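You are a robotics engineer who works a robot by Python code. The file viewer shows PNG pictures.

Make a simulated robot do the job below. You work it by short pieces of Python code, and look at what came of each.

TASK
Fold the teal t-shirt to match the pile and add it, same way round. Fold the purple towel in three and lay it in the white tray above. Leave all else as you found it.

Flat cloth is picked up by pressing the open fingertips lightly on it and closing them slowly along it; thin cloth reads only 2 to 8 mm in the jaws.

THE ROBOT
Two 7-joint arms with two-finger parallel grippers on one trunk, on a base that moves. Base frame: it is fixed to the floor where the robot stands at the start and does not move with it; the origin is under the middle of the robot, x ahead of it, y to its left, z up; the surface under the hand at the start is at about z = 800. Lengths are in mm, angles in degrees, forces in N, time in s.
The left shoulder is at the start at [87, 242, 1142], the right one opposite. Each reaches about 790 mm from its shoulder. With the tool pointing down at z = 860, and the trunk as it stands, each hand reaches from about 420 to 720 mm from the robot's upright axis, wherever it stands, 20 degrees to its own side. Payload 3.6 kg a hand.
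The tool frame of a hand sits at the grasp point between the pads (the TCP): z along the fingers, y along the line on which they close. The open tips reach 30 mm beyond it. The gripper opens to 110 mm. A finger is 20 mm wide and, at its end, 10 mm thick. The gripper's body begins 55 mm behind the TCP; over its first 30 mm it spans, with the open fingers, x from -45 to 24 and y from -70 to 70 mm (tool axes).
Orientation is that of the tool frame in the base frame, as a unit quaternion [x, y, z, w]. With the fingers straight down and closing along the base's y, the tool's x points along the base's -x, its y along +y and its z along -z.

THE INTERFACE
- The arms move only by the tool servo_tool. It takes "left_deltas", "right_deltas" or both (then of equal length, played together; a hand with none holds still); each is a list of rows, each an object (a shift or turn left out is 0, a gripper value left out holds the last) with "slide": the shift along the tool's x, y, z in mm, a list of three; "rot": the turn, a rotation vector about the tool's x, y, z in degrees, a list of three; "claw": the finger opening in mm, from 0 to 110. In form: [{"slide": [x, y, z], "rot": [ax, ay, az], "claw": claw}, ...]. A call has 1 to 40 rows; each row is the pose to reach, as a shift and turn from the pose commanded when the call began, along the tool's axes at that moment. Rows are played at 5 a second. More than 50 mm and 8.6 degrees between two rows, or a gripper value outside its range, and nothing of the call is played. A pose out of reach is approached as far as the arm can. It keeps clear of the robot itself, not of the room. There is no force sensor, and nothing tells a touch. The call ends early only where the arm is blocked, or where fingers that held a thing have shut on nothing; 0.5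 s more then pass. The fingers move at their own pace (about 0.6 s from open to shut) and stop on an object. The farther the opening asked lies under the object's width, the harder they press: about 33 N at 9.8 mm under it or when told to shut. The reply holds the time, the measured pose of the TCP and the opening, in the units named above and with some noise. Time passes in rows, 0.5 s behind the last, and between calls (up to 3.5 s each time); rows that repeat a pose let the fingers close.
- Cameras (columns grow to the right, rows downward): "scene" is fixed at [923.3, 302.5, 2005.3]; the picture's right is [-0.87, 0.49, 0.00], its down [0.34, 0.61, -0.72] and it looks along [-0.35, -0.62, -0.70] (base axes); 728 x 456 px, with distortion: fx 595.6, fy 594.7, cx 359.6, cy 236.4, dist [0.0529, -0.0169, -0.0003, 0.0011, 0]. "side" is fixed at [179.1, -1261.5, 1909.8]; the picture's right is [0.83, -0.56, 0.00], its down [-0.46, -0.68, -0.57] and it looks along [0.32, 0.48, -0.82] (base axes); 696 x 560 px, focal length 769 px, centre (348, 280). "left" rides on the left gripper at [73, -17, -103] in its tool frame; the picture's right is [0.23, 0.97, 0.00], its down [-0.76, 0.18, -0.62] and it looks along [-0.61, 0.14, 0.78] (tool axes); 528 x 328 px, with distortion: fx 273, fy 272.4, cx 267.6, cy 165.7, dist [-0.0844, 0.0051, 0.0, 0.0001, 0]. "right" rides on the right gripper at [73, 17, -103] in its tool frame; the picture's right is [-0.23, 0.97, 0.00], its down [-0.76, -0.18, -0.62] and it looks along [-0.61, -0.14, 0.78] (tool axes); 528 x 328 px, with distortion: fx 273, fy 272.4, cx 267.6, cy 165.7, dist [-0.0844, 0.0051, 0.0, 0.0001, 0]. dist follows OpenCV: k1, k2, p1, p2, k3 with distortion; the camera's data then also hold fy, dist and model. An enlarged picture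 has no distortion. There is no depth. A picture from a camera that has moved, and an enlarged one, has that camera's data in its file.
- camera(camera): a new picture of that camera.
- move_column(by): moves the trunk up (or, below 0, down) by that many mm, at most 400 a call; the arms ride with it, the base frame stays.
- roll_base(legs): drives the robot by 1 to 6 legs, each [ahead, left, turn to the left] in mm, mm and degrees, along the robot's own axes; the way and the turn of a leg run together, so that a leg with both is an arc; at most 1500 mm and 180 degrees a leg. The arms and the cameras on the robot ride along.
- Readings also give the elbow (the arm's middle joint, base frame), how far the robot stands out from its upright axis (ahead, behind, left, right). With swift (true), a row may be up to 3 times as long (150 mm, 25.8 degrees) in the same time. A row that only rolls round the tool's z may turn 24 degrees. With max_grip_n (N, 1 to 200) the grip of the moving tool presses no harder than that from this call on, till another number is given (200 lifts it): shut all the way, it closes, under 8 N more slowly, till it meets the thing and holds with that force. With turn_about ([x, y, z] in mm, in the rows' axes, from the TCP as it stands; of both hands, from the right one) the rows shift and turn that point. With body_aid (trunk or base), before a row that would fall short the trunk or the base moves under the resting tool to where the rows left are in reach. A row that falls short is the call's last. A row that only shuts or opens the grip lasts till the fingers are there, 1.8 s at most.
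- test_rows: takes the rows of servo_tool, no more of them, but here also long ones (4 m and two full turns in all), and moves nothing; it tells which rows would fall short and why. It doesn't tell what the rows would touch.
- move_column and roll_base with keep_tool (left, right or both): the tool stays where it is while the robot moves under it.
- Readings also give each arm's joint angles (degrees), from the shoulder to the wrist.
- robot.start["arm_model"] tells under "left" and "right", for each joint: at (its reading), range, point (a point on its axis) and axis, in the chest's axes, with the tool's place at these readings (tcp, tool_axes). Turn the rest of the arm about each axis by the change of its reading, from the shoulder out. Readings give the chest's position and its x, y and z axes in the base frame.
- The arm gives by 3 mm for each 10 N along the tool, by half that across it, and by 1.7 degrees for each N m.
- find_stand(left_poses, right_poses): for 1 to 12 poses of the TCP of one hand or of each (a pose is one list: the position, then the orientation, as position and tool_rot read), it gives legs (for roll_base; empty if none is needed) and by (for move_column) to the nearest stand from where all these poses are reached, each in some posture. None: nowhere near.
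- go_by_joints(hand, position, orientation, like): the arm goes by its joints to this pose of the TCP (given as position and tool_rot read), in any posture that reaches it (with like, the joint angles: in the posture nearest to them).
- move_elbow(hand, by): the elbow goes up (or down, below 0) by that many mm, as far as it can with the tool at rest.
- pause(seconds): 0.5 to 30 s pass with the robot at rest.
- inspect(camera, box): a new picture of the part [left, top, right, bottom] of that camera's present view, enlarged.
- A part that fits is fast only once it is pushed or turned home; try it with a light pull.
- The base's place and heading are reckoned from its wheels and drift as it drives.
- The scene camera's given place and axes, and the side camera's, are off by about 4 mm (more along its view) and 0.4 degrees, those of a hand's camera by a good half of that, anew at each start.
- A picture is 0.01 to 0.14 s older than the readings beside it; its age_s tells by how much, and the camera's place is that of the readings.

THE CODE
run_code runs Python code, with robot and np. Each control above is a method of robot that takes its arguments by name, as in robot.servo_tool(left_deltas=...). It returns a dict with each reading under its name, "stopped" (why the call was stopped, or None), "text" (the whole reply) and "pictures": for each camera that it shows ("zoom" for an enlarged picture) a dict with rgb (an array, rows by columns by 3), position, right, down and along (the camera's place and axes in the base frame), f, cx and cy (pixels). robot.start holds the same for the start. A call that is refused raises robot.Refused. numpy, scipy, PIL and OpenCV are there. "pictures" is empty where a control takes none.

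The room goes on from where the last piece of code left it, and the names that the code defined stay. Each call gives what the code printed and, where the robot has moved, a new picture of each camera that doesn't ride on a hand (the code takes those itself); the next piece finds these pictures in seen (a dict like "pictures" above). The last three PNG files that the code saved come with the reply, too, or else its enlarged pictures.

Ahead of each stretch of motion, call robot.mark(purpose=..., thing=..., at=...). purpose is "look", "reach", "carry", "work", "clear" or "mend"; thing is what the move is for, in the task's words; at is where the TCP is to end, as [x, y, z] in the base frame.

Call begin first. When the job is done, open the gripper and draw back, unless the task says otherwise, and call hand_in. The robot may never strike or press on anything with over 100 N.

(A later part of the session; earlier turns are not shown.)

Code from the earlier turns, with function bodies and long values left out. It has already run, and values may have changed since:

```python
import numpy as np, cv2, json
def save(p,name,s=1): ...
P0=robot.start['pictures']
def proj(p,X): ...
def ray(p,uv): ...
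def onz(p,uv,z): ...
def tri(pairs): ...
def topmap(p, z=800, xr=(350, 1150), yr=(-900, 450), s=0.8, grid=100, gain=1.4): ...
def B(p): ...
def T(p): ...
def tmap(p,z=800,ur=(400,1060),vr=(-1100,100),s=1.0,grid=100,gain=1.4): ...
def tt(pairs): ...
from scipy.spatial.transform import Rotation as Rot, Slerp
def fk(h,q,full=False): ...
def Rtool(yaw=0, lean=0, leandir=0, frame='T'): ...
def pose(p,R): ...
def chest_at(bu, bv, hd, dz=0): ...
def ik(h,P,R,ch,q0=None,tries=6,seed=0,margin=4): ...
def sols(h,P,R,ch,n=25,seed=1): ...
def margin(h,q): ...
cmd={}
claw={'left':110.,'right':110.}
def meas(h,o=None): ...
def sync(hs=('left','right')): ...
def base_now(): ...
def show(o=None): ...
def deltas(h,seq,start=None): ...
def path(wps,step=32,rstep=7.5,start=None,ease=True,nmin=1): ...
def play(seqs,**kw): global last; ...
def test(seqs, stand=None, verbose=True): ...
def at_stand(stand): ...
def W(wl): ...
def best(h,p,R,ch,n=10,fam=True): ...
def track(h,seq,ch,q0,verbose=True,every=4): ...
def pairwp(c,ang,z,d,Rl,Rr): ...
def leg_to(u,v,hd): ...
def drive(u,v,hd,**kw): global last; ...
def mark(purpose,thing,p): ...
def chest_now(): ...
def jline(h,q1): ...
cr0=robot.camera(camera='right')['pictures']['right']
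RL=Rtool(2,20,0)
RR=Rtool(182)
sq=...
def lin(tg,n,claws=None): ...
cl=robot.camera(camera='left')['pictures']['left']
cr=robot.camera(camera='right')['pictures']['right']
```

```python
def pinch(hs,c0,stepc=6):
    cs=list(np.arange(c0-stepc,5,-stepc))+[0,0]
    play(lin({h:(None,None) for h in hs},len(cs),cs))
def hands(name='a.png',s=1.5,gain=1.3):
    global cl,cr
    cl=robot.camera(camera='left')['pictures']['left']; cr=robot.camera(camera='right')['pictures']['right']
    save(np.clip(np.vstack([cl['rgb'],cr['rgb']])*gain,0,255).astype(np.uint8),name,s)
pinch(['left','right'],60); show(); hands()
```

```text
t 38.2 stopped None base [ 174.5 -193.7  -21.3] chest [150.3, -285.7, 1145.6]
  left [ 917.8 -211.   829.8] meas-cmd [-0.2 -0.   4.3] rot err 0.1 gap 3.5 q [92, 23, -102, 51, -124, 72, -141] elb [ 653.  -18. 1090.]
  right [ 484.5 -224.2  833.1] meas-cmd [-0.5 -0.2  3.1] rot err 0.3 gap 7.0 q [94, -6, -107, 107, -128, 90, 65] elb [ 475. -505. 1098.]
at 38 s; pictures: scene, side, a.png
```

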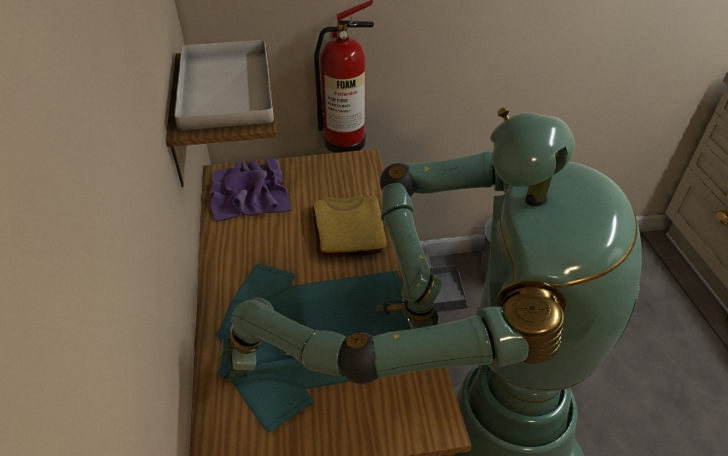

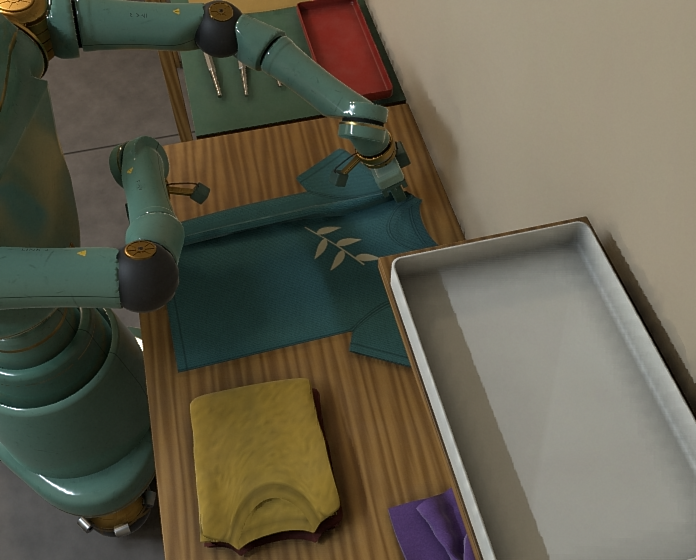

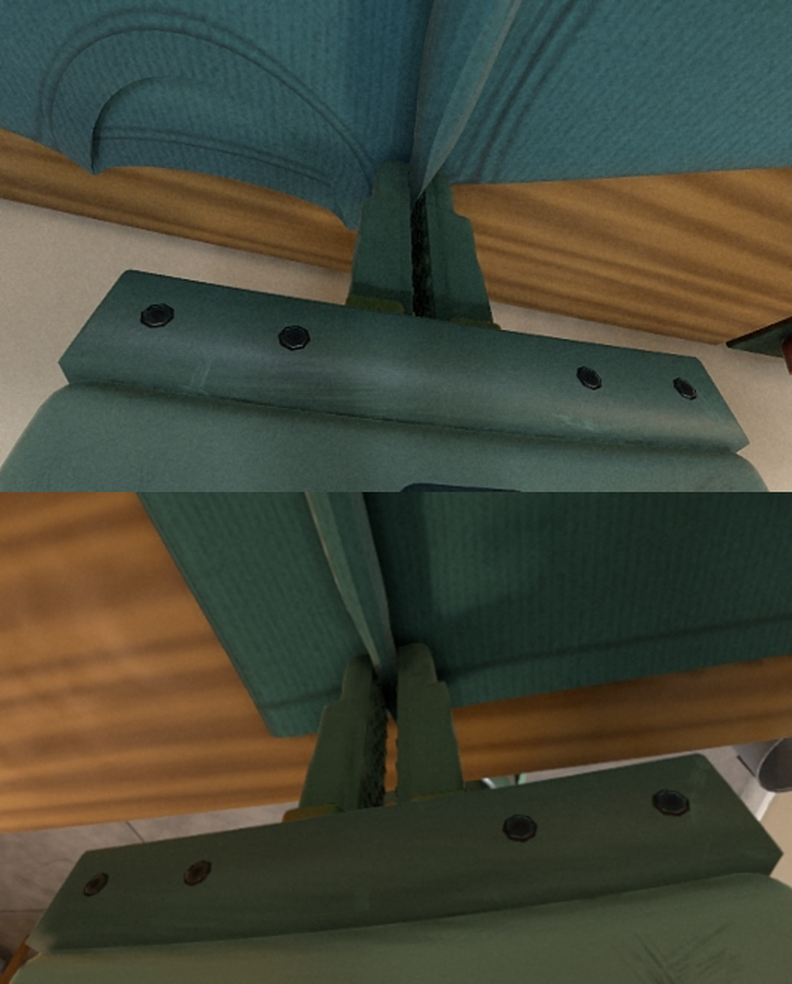

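```python
def tcp_for(p,R,k=20): return list(np.array(p,float)-k*T(R[:,2]))
def pairwp(c,ang,z,d,Rl,Rr,k=20):
    e=np.array([np.cos(np.radians(ang)),np.sin(np.radians(ang))])*d/2
    return (tcp_for([c[0]+e[0],c[1]+e[1],z],Rl,k),Rl,None),(tcp_for([c[0]-e[0],c[1]-e[1],z],Rr,k),Rr,None)
def pp(ws,**kw): return path({'left':[w[0] for w in ws],'right':[w[1] for w in ws]},**kw)
mark('work','teal t-shirt',[598,-114,1215])
ws=[pairwp((704,-222),2,860,438,Rtool(2,20,0),Rtool(182)),pairwp((690,-245),8,950,437,Rtool(8,19,0),Rtool(188))]
sq=pp(ws,step=25); test(sq); play(sq); show(); hands()
```

```text
every row is in reach
t 40.5 stopped None base [ 174.5 -193.7  -21.3] chest [151.0, -286.1, 1145.6]
  left [ 899.8 -214.5  970.1] meas-cmd [-0.   0.1  1.2] rot err 0.4 gap 3.5 q [108, 28, -103, 65, -123, 88, -138] elb [ 656.   11. 1174.]
  right [ 473.1 -276.2  969.5] meas-cmd [-0.5 -0.8 -0.5] rot err 0.3 gap 4.5 q [110, 6, -94, 120, -114, 100, 54] elb [ 457. -563. 1191.]
at 41 s; pictures: scene, side, a.png
```

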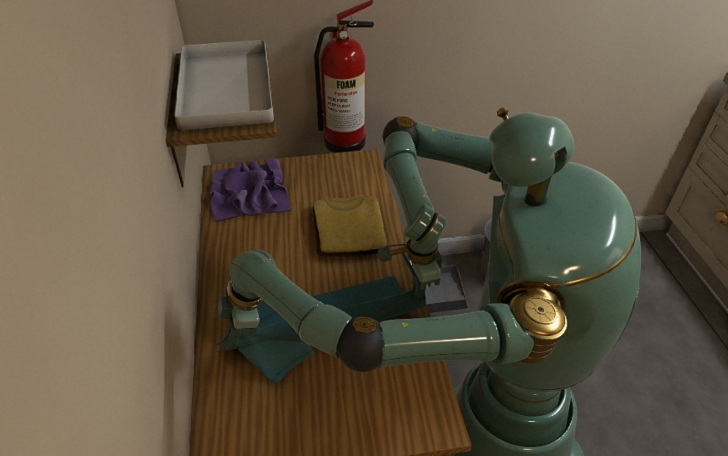

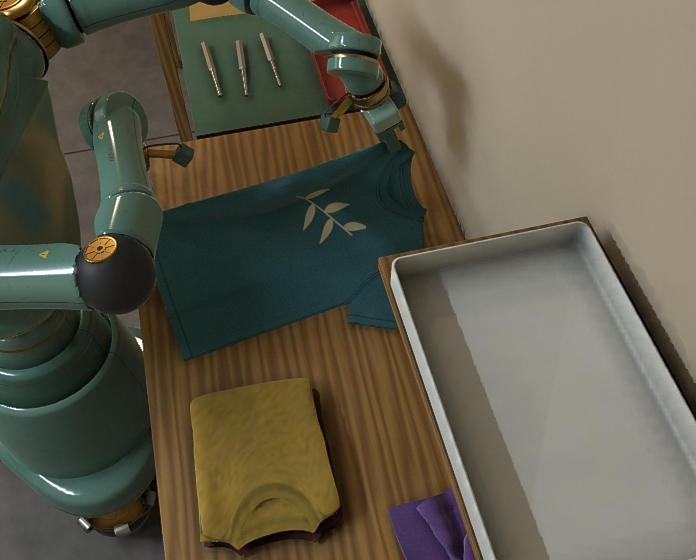

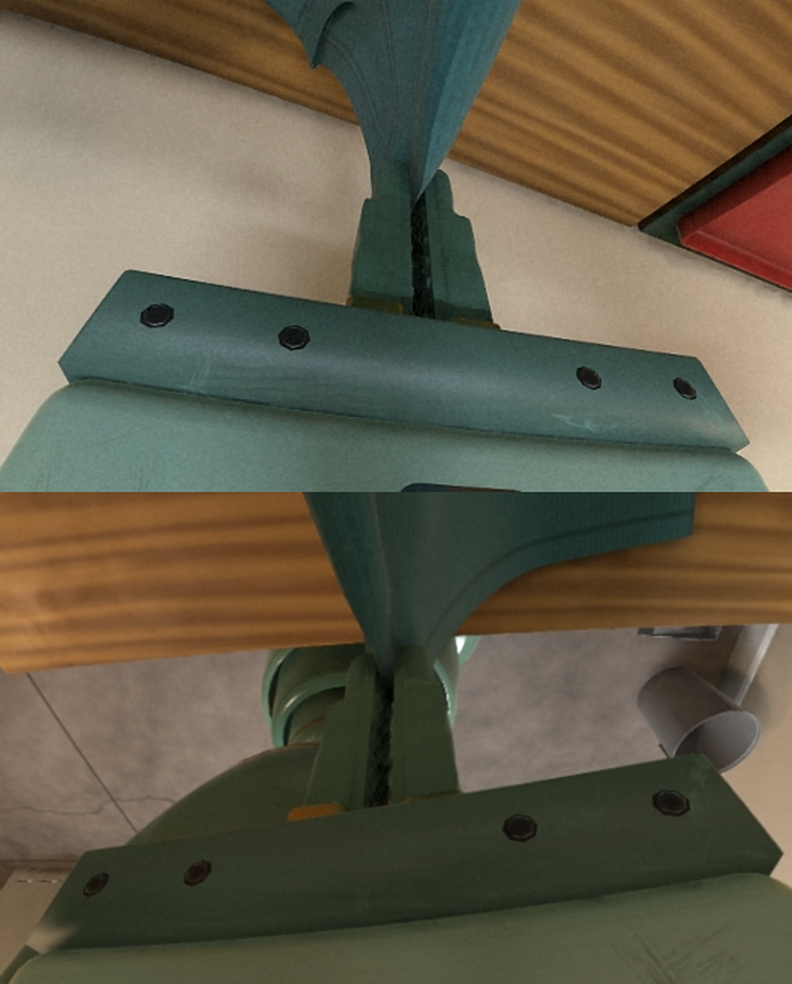

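```python
ws=[pairwp((650,-275),25,1050,437,Rtool(25,18,-5),Rtool(205,5,-20)),pairwp((590,-295),48,1150,437,Rtool(48,15,-15),Rtool(228,10,-20)),pairwp((535,-330),68.7,1190,437,Rtool(68.7,12,-21),Rtool(248.7,12,-21))]
sq=pp(ws,step=26); o=test(sq)
if 'short' not in o['text']: play(sq); show(); hands()
```

```text
every row is in reach
t 45.0 stopped None base [ 174.5 -193.7  -21.3] chest [150.7, -285.8, 1146.4]
  left [ 609.5 -124.4 1210. ] meas-cmd [-1.   0.5  0.4] rot err 0.3 gap 3.5 q [140, 52, -83, 118, -111, 135, -69] elb [ 580.  156. 1282.]
  right [ 451.4 -532.2 1209.5] meas-cmd [-0.4 -0.1 -0.1] rot err 0.3 gap 4.5 q [148, 52, -93, 118, -103, 126, -66] elb [ 224. -715. 1301.]
at 46 s; pictures: scene, side, a.png
```

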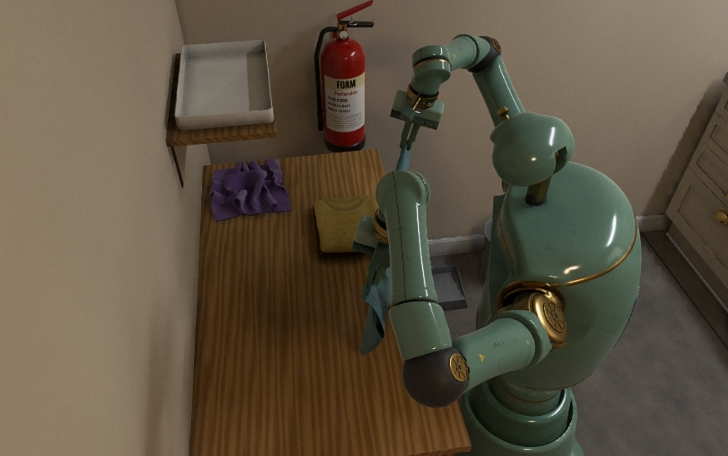

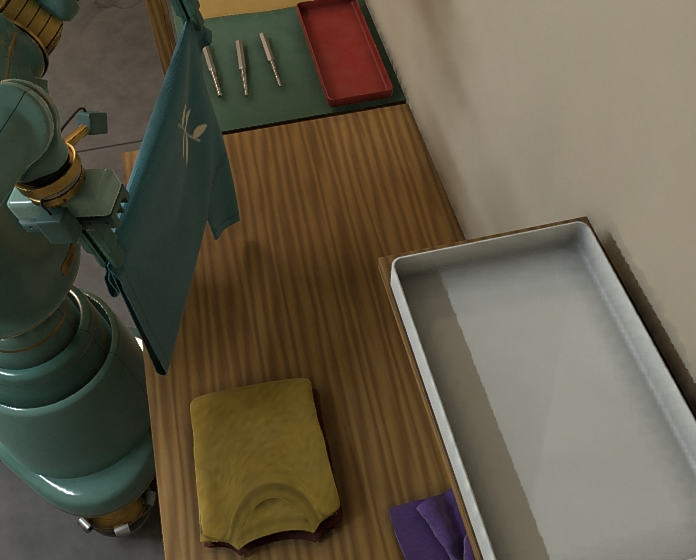

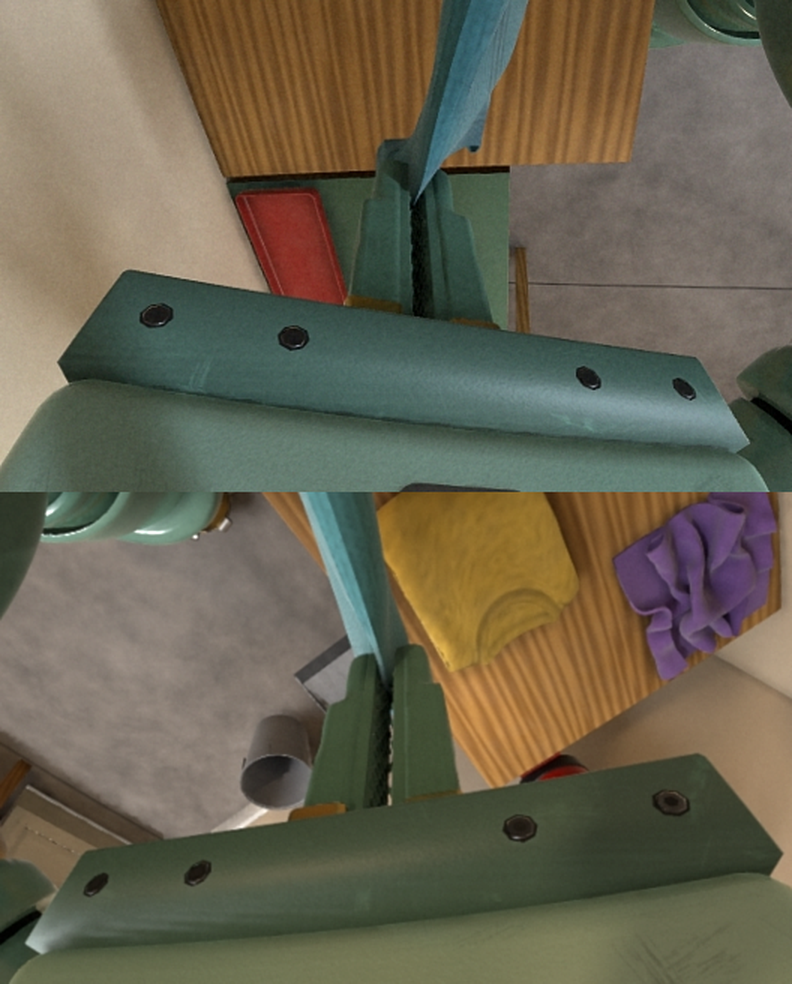

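```python
mark('carry','teal t-shirt',[455,-40,1210])
drive(70,-258,0)
zs1=robot.inspect(camera='scene',box=[300,150,560,440])['pictures']['zoom']; zd1=robot.inspect(camera='side',box=[0,0,300,400])['pictures']['zoom']
save(np.clip(zs1['rgb']*1.4,0,255).astype(np.uint8),'a.png'); save(np.clip(zd1['rgb']*1.4,0,255).astype(np.uint8),'b.png')
```

```text
leg [-91.3 -83.   21.3]
t 48.1 stopped None base [  74.1 -256.     0.6] chest [45.9, -288.8, 1146.3]
  left [ 451.8  -31.7 1210.2] meas-cmd [0. 0. 0.] rot err 0.0 gap 3.5 q [140, 52, -83, 118, -111, 135, -69] elb [ 319.  217. 1282.]
  right [ 456.3 -469.  1208.9] meas-cmd [0. 0. 0.] rot err 0.0 gap 4.5 q [148, 52, -93, 118, -103, 126, -66] elb [ 312. -723. 1300.]
at 49 s; pictures: scene, side, a.png, b.png
```

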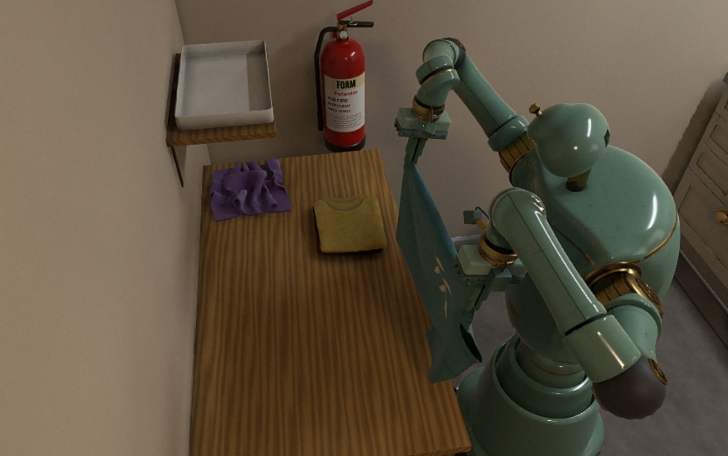

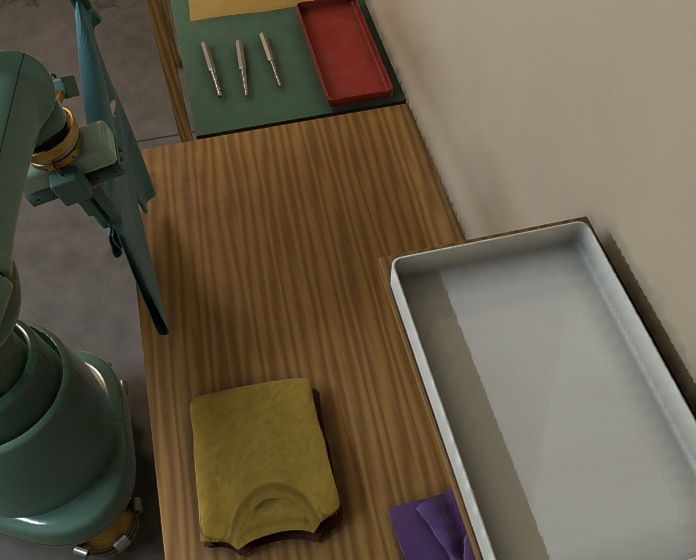

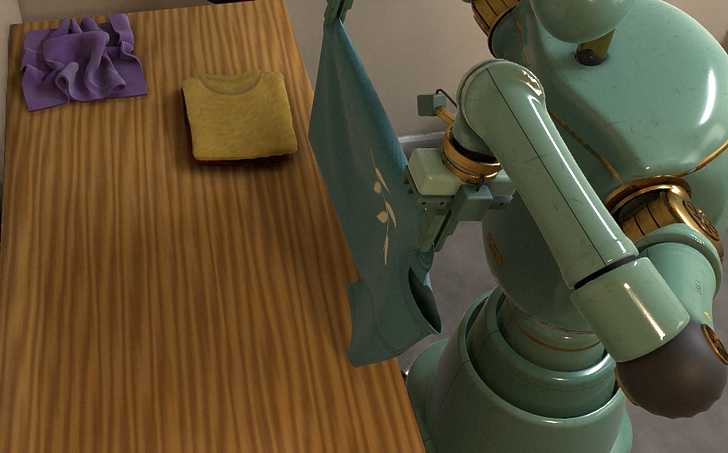

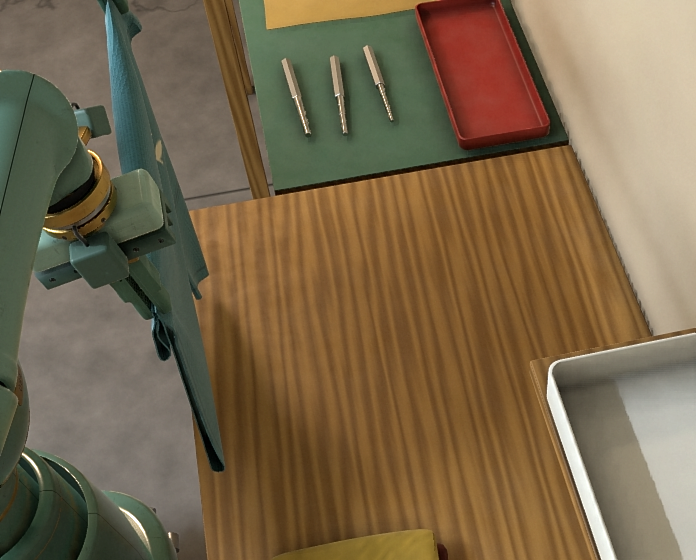

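```python
print('sleeve tip',tt([(zs1,(352,364)),(zd1,(207,276))]))
print('sleeve low',tt([(zs1,(348,286)),(zd1,(199,298))]))
print('hem corner',tt([(zs1,(309,139)),(zd1,(220,470))]))
vm=-256
def lay(u,z,lean): return pairwp((u,vm),90,z,437,Rtool(90,lean,0),Rtool(270,lean,0))
ws=[lay(440,1176,12),lay(480,1140,12),lay(560,1060,12),lay(660,960,14),lay(750,880,20),lay(800,835,25),lay(810,822,25)]
sq=pp(ws,step=26); o=test(sq); print(len(sq['left']))
```

```text
sleeve tip (array([ 485., -109.,  818.]), array([15.8, 15.8]))
sleeve low (array([ 476., -201.,  882.]), array([12.7, 12.7]))
hem corner (array([ 479., -480.,  917.]), array([11.5, 11.5]))
every row is in reach
23
at 51 s; pictures: scene, side
```

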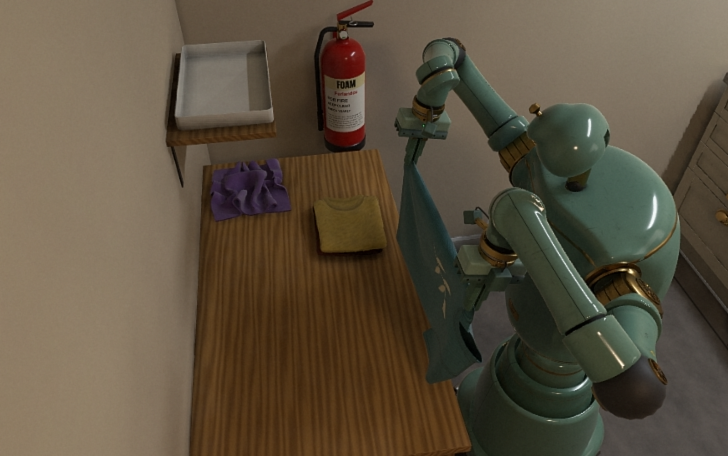

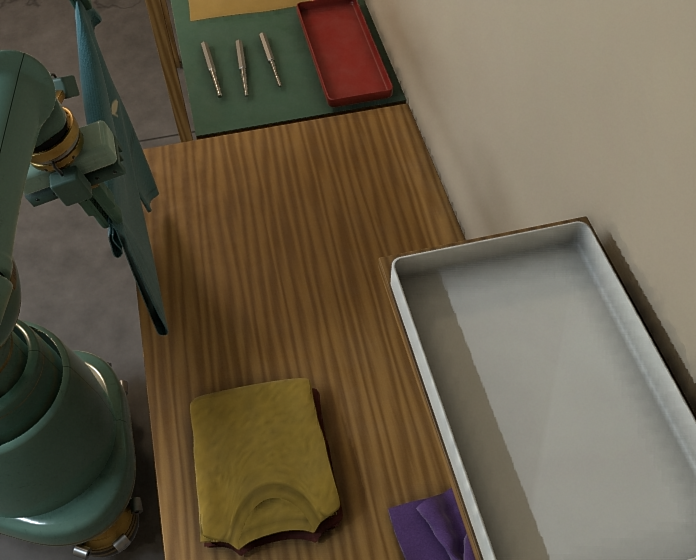

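```python
ws=[lay(405,1178,8),lay(392,1140,6),lay(470,1103,8),lay(560,1038,10),lay(660,952,12),lay(745,872,16),lay(800,822,20)]
sq=pp(ws,step=22); o=test(sq); print(len(sq['left']))
if 'short' not in o['text']:
    mark('work','teal t-shirt',ws[-1][0][0])
    play(sq); show(); hands()
```

```text
every row is in reach
30
t 57.7 stopped None base [  74.2 -255.9    0.6] chest [45.9, -288.8, 1146.3]
  left [793.1 -37.7 840.8] meas-cmd [-0.  -0.2  0. ] rot err 0.1 gap 3.5 q [88, 17, -90, 41, -124, 72, -83] elb [ 458.   51. 1078.]
  right [ 793.  -474.5  841.5] meas-cmd [-0.2  0.   0.7] rot err 0.2 gap 4.5 q [92, 19, -100, 44, -116, 68, -78] elb [ 464. -570. 1092.]
at 58 s; pictures: scene, side, a.png
```

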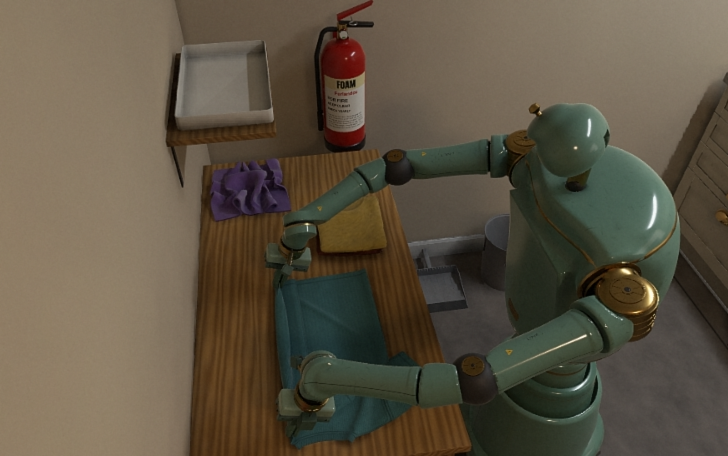

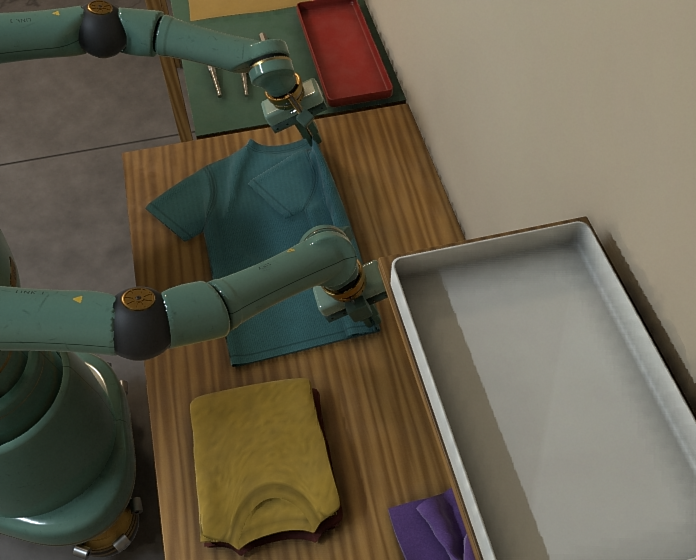

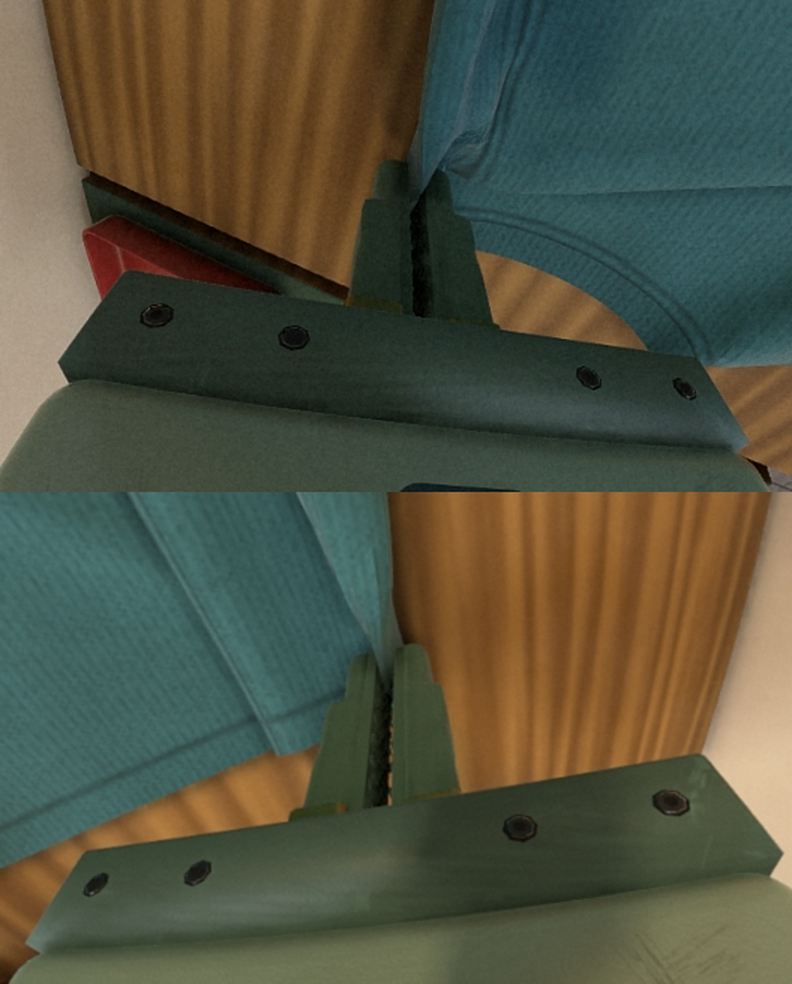

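```python
def box_for(cam,ur,vr,z=800):
    p=P0[cam]; uv=proj(p,B([[u,v,z] for u in ur for v in vr])); H,Wd=p['rgb'].shape[:2]
    return [int(max(0,uv[:,0].min())),int(max(0,uv[:,1].min())),int(min(Wd,uv[:,0].max())),int(min(H,uv[:,1].max()))]
def look(ur=(420,900),vr=(-560,60),z=802,s=1.5,grid=50,raw=False):
    global zS,zD
    zS=robot.inspect(camera='scene',box=box_for('scene',ur,vr,z))['pictures']['zoom']; zD=robot.inspect(camera='side',box=box_for('side',ur,vr,z))['pictures']['zoom']
    if raw:
        save(np.clip(zS['rgb']*1.6,0,255).astype(np.uint8),'a.png',1.3); save(np.clip(zD['rgb']*1.5,0,255).astype(np.uint8),'b.png',1.3)
    else:
        save(tmap(zS,z=z,ur=ur,vr=vr,s=s,grid=grid,gain=1.7),'a.png'); save(tmap(zD,z=z,ur=ur,vr=vr,s=s,grid=grid,gain=1.6),'b.png')
look()
```

```text
at 58 s; pictures: a.png, b.png
```

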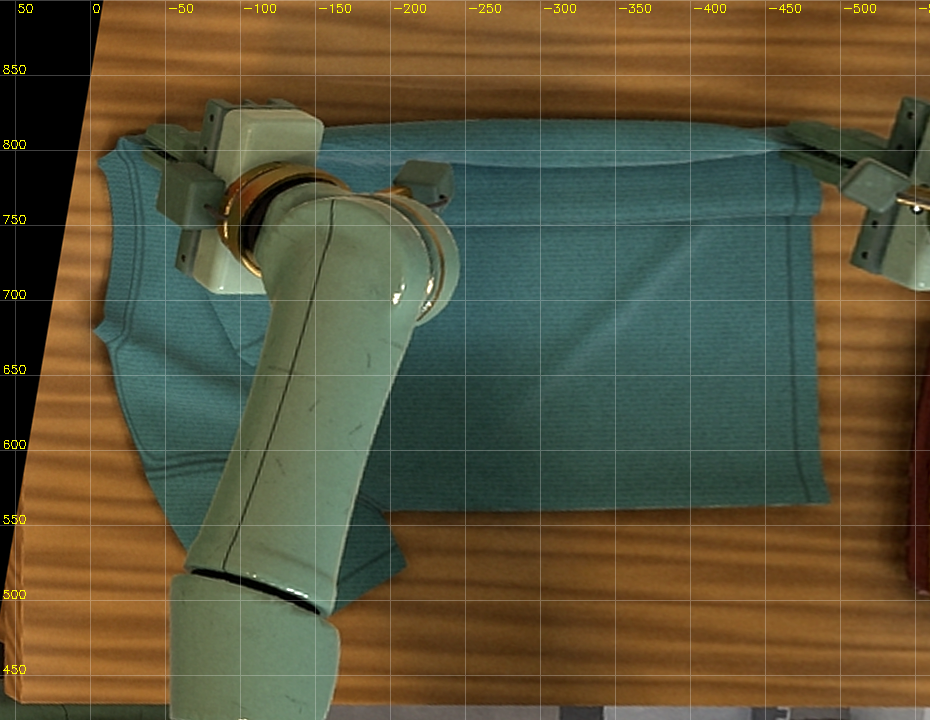

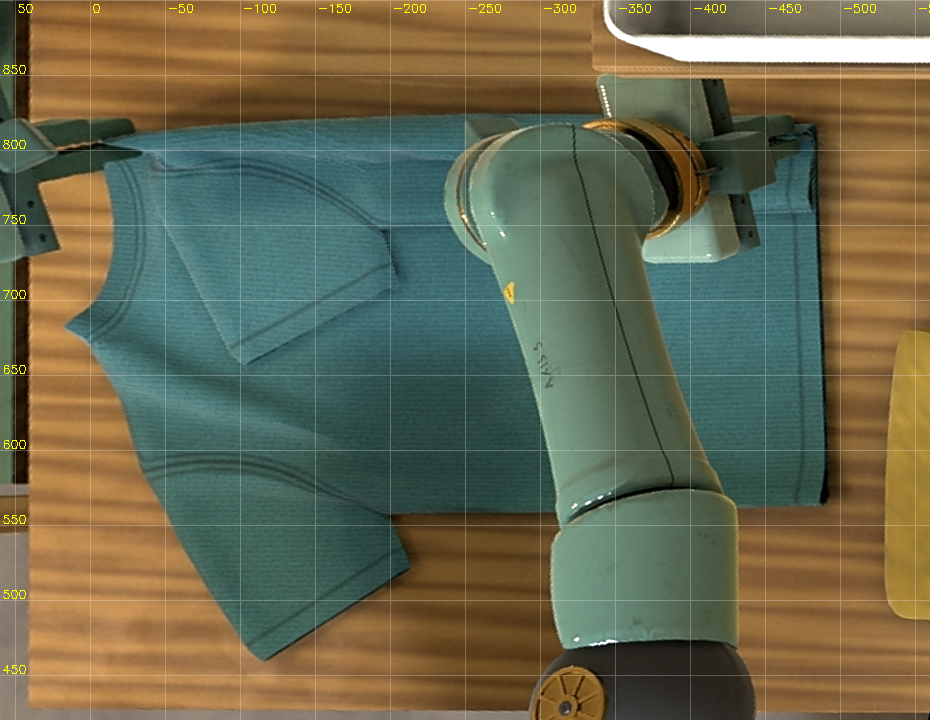

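```python
mark('clear','teal t-shirt',[640,-60,930])
pl=T(cmd['left'][0]);pr=T(cmd['right'][0])
def rel(h,d,c=None,R=None): return (cmd[h][0]+B(d),cmd[h][1] if R is None else R,c)
sq={h:[rel(h,[1,0,-1],14),rel(h,[4,0,-1],26),rel(h,[10,0,1],34),rel(h,[16,0,8]),rel(h,[18,0,22]),rel(h,[14,0,45],40)] for h in('left','right')}
s1={h:sq[h][-1][:2] for h in sq}; claw.update(left=40,right=40)
s2=path({'left':[([740,-50,920],Rtool(90,12,0),40),([520,-110,925],Rtool(90),40)],'right':[([750,-478,915],Rtool(270,12,0),40),([590,-478,915],Rtool(270),40)]},start=s1,step=38)
sq={h:sq[h]+s2[h] for h in sq}
o=test(sq)
if 'short' not in o['text']:
    play(sq); show(); look(); hands('c.png')
```

```text
every row is in reach
t 62.3 stopped None base [  74.2 -256.     0.6] chest [45.7, -288.8, 1146.8]
  left [ 519.8 -110.   924.5] meas-cmd [-0.2  0.  -0.5] rot err 0.3 gap 40.5 q [99, 38, -94, 114, -126, 104, -47] elb [ 419.  160. 1135.]
  right [ 589.7 -478.1  915.2] meas-cmd [-0.3 -0.1  0.2] rot err 0.4 gap 40.5 q [108, 45, -106, 101, -115, 93, -62] elb [ 405. -695. 1164.]
at 62 s; pictures: scene, side, a.png, b.png, c.png
```

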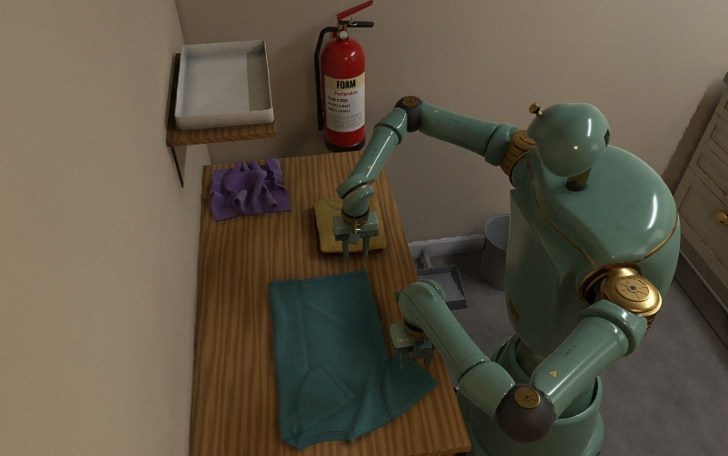

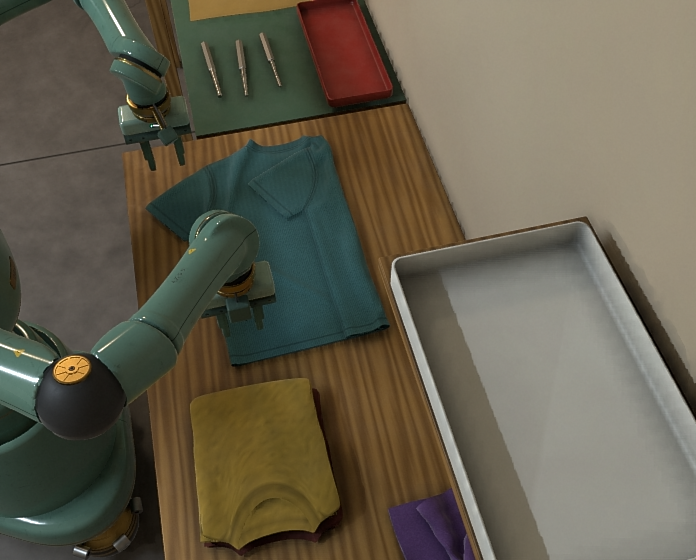

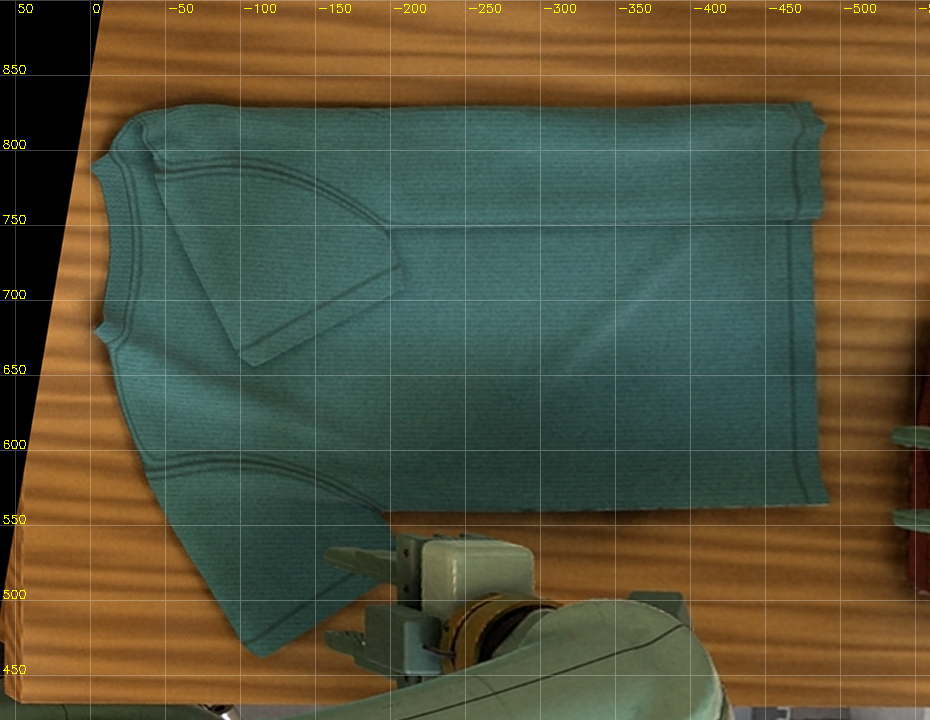

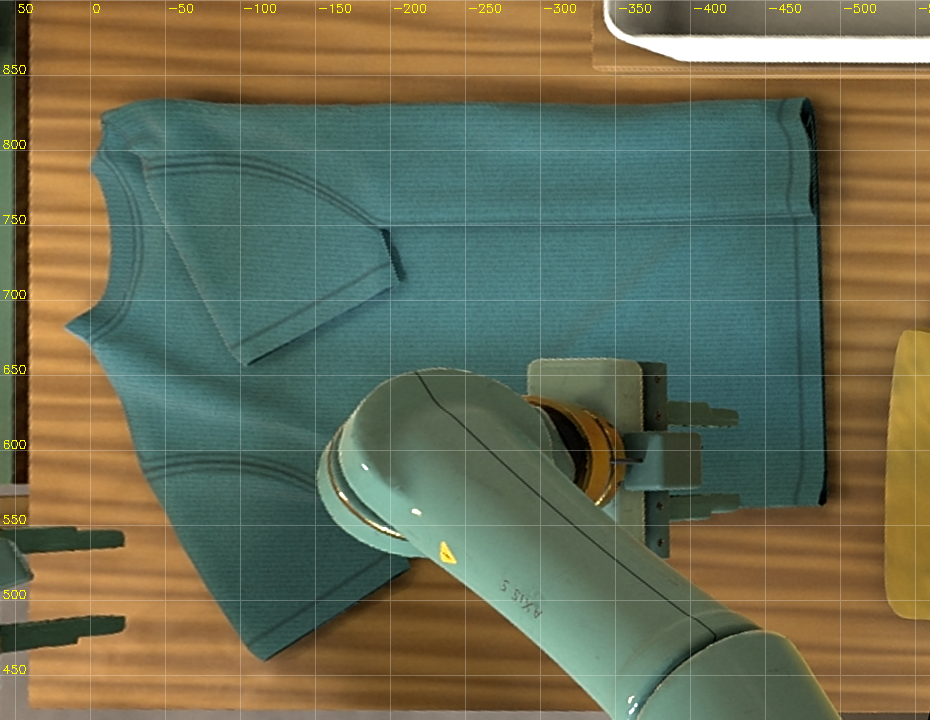

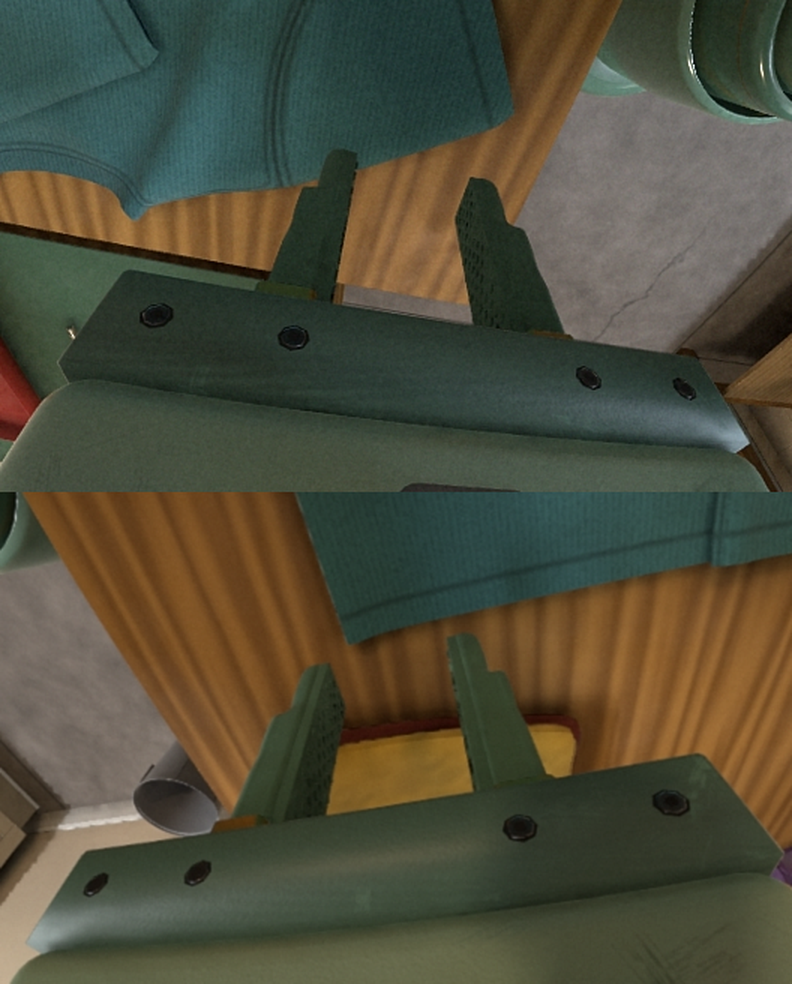

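```python
for bu in (150,175,195):
    print(bu)
    test({'left':W([([494,-117,870],Rtool(90)),([494,-117,830],Rtool(90)),([620,-117,950],Rtool(90,-10,0)),(tcp_for([742,-117,815],Rtool(90,-22,0),30),Rtool(90,-22,0)),(tcp_for([790,-117,825],Rtool(90,-10,0),30),Rtool(90,-10,0))]),
          'right':W([([591,-476,870],Rtool(270)),([591,-476,830],Rtool(270)),([620,-476,870],Rtool(270,-20,0)),(tcp_for([650,-476,815],Rtool(270,-40,0),30),Rtool(270,-40,0)),(tcp_for([700,-476,820],Rtool(270,-30,0),30),Rtool(270,-30,0))])},(bu,-256,0))
save(np.hstack([tmap(cl,z=802,ur=(420,720),vr=(-260,20),s=1.6,grid=50),tmap(cr,z=803,ur=(420,720),vr=(-600,-380),s=1.6,grid=50)]),'a.png')
```

```text
150
left hand would fall short: row 4, 5 (row 4: the arm is stretched; short by 6.0 mm and 0.0 degrees; the last pose is in reach with the trunk moved by -100.0 mm; with body_aid the robot looks for a place from which the rows are in reach)
175
every row is in reach
195
every row is in reach
at 62 s; pictures: scene, side, a.png
```

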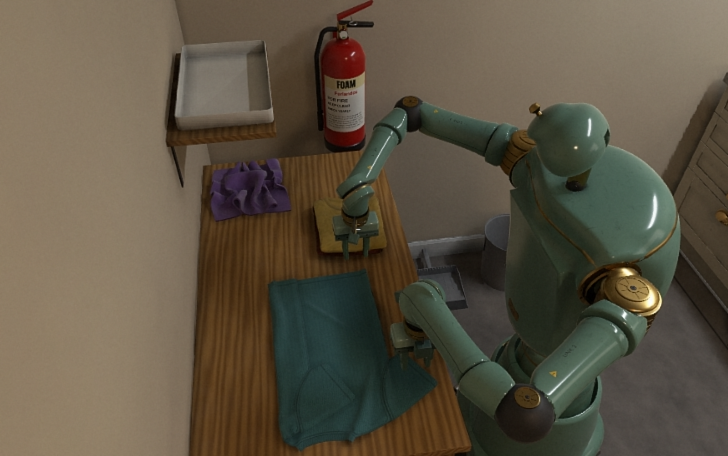

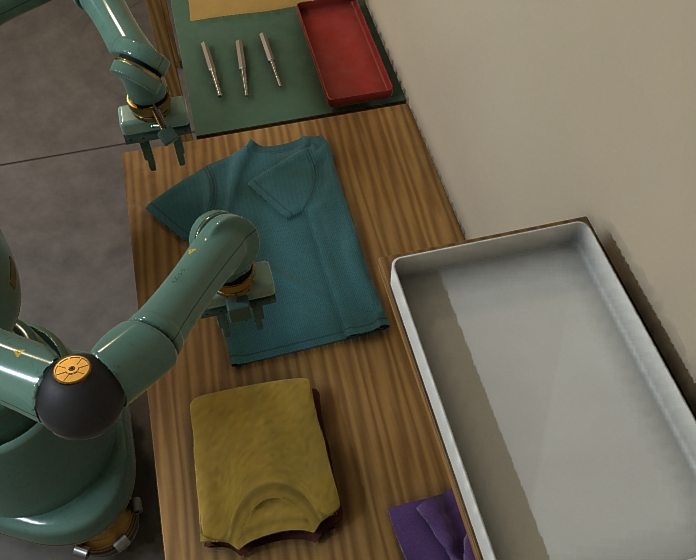

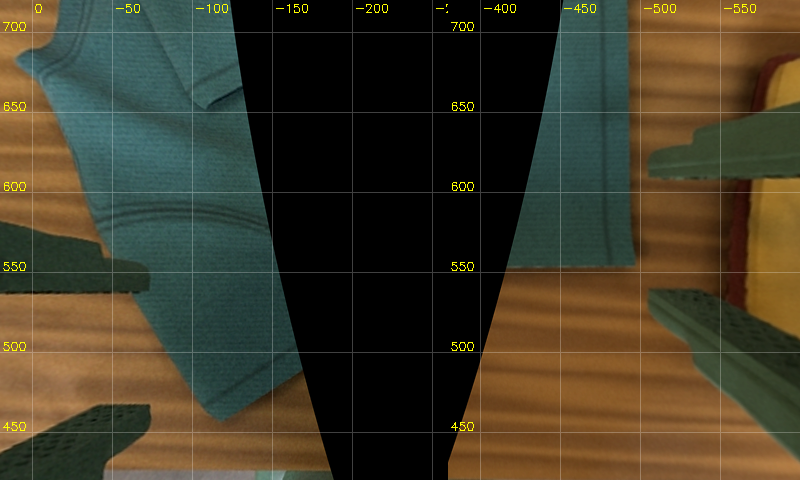

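```python
mark('reach','teal t-shirt',[490,-121,830])
drive(188,-256,0.6,keep_tool='both')
hands('b.png')
save(np.hstack([tmap(cl,z=802,ur=(420,720),vr=(-260,20),s=1.6,grid=50),tmap(cr,z=803,ur=(420,720),vr=(-600,-380),s=1.6,grid=50)]),'a.png')
```

```text
leg [113.8  -1.2  -0. ]
t 65.0 stopped None base [ 190.4 -258.     0.3] chest [150.7, -326.9, 1146.8]
  left [ 518.6 -110.   924.1] meas-cmd [0. 0. 0.] rot err 0.0 gap 40.5 q [97, 43, -93, 139, -130, 107, -28] elb [ 516.  179. 1126.]
  right [ 587.8 -478.4  915.5] meas-cmd [0. 0. 0.] rot err 0.0 gap 40.5 q [108, 56, -106, 128, -122, 95, -46] elb [ 471. -739. 1161.]
at 65 s; pictures: scene, side, b.png, a.png
```

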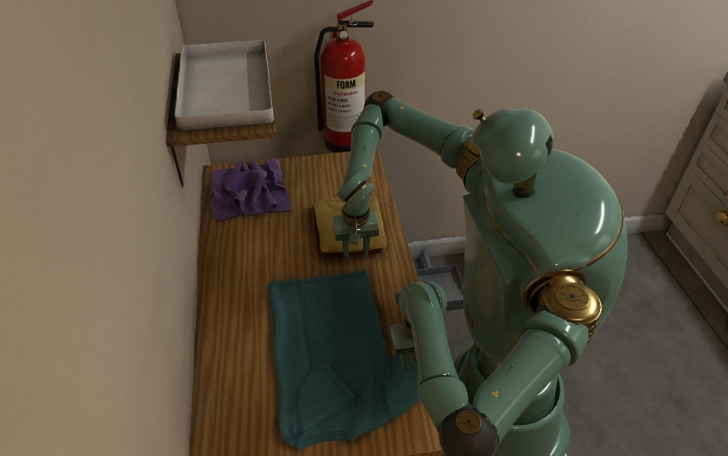

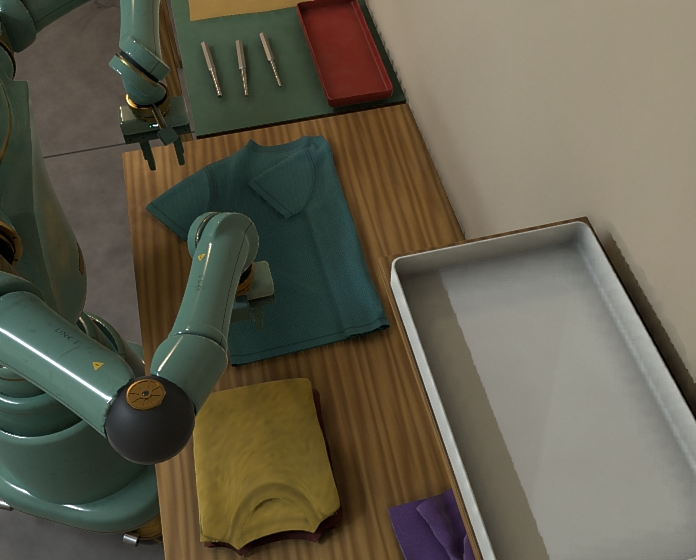

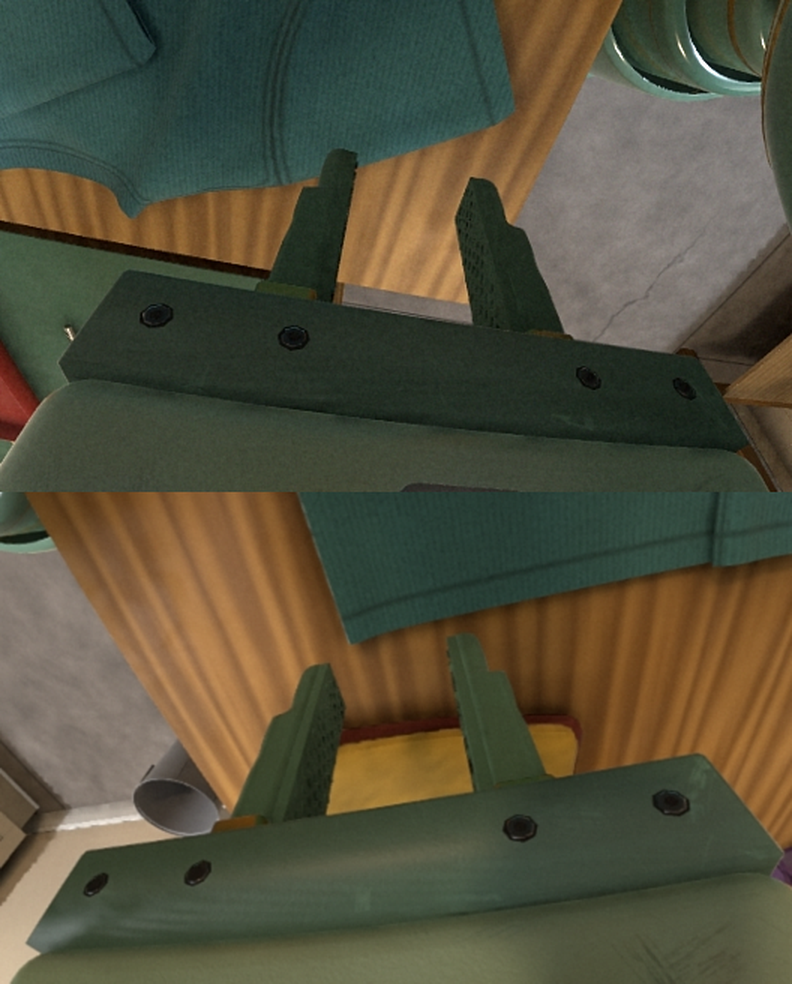

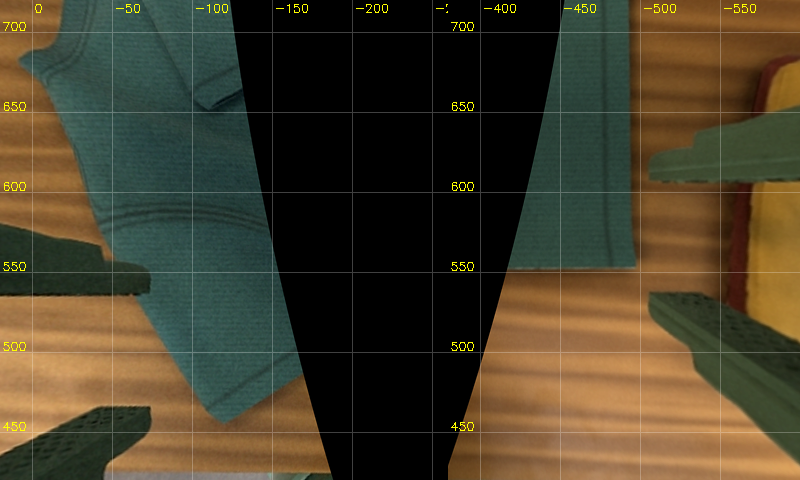

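```python
sq=path({'left':[([494,-121,865],Rtool(90),40),([490,-122,838],Rtool(90),40)],'right':[([583,-481,865],Rtool(270),36),([582,-482,841],Rtool(270),36)]},step=30)
s2={h:[(sq[h][-1][0]+[0,0,-d],sq[h][-1][1],None) for d in (5,9,11)] for h in sq}
sq={h:sq[h]+s2[h] for h in sq}
o=test(sq)
if 'short' not in o['text']:
    play(sq); show(); hands()
```

```text
every row is in reach
t 67.0 stopped None base [ 190.2 -258.1    0.3] chest [149.4, -326.2, 1147.2]
  left [ 489.1 -122.1  829.5] meas-cmd [-0.9 -0.1  2.5] rot err 0.2 gap 40.5 q [85, 39, -104, 137, -147, 100, -20] elb [ 518.  162. 1066.]
  right [ 580.9 -481.9  832.5] meas-cmd [-1.1  0.1  2.5] rot err 0.4 gap 36.5 q [97, 55, -111, 125, -131, 85, -41] elb [ 476. -735. 1119.]
at 67 s; pictures: scene, side, a.png
```

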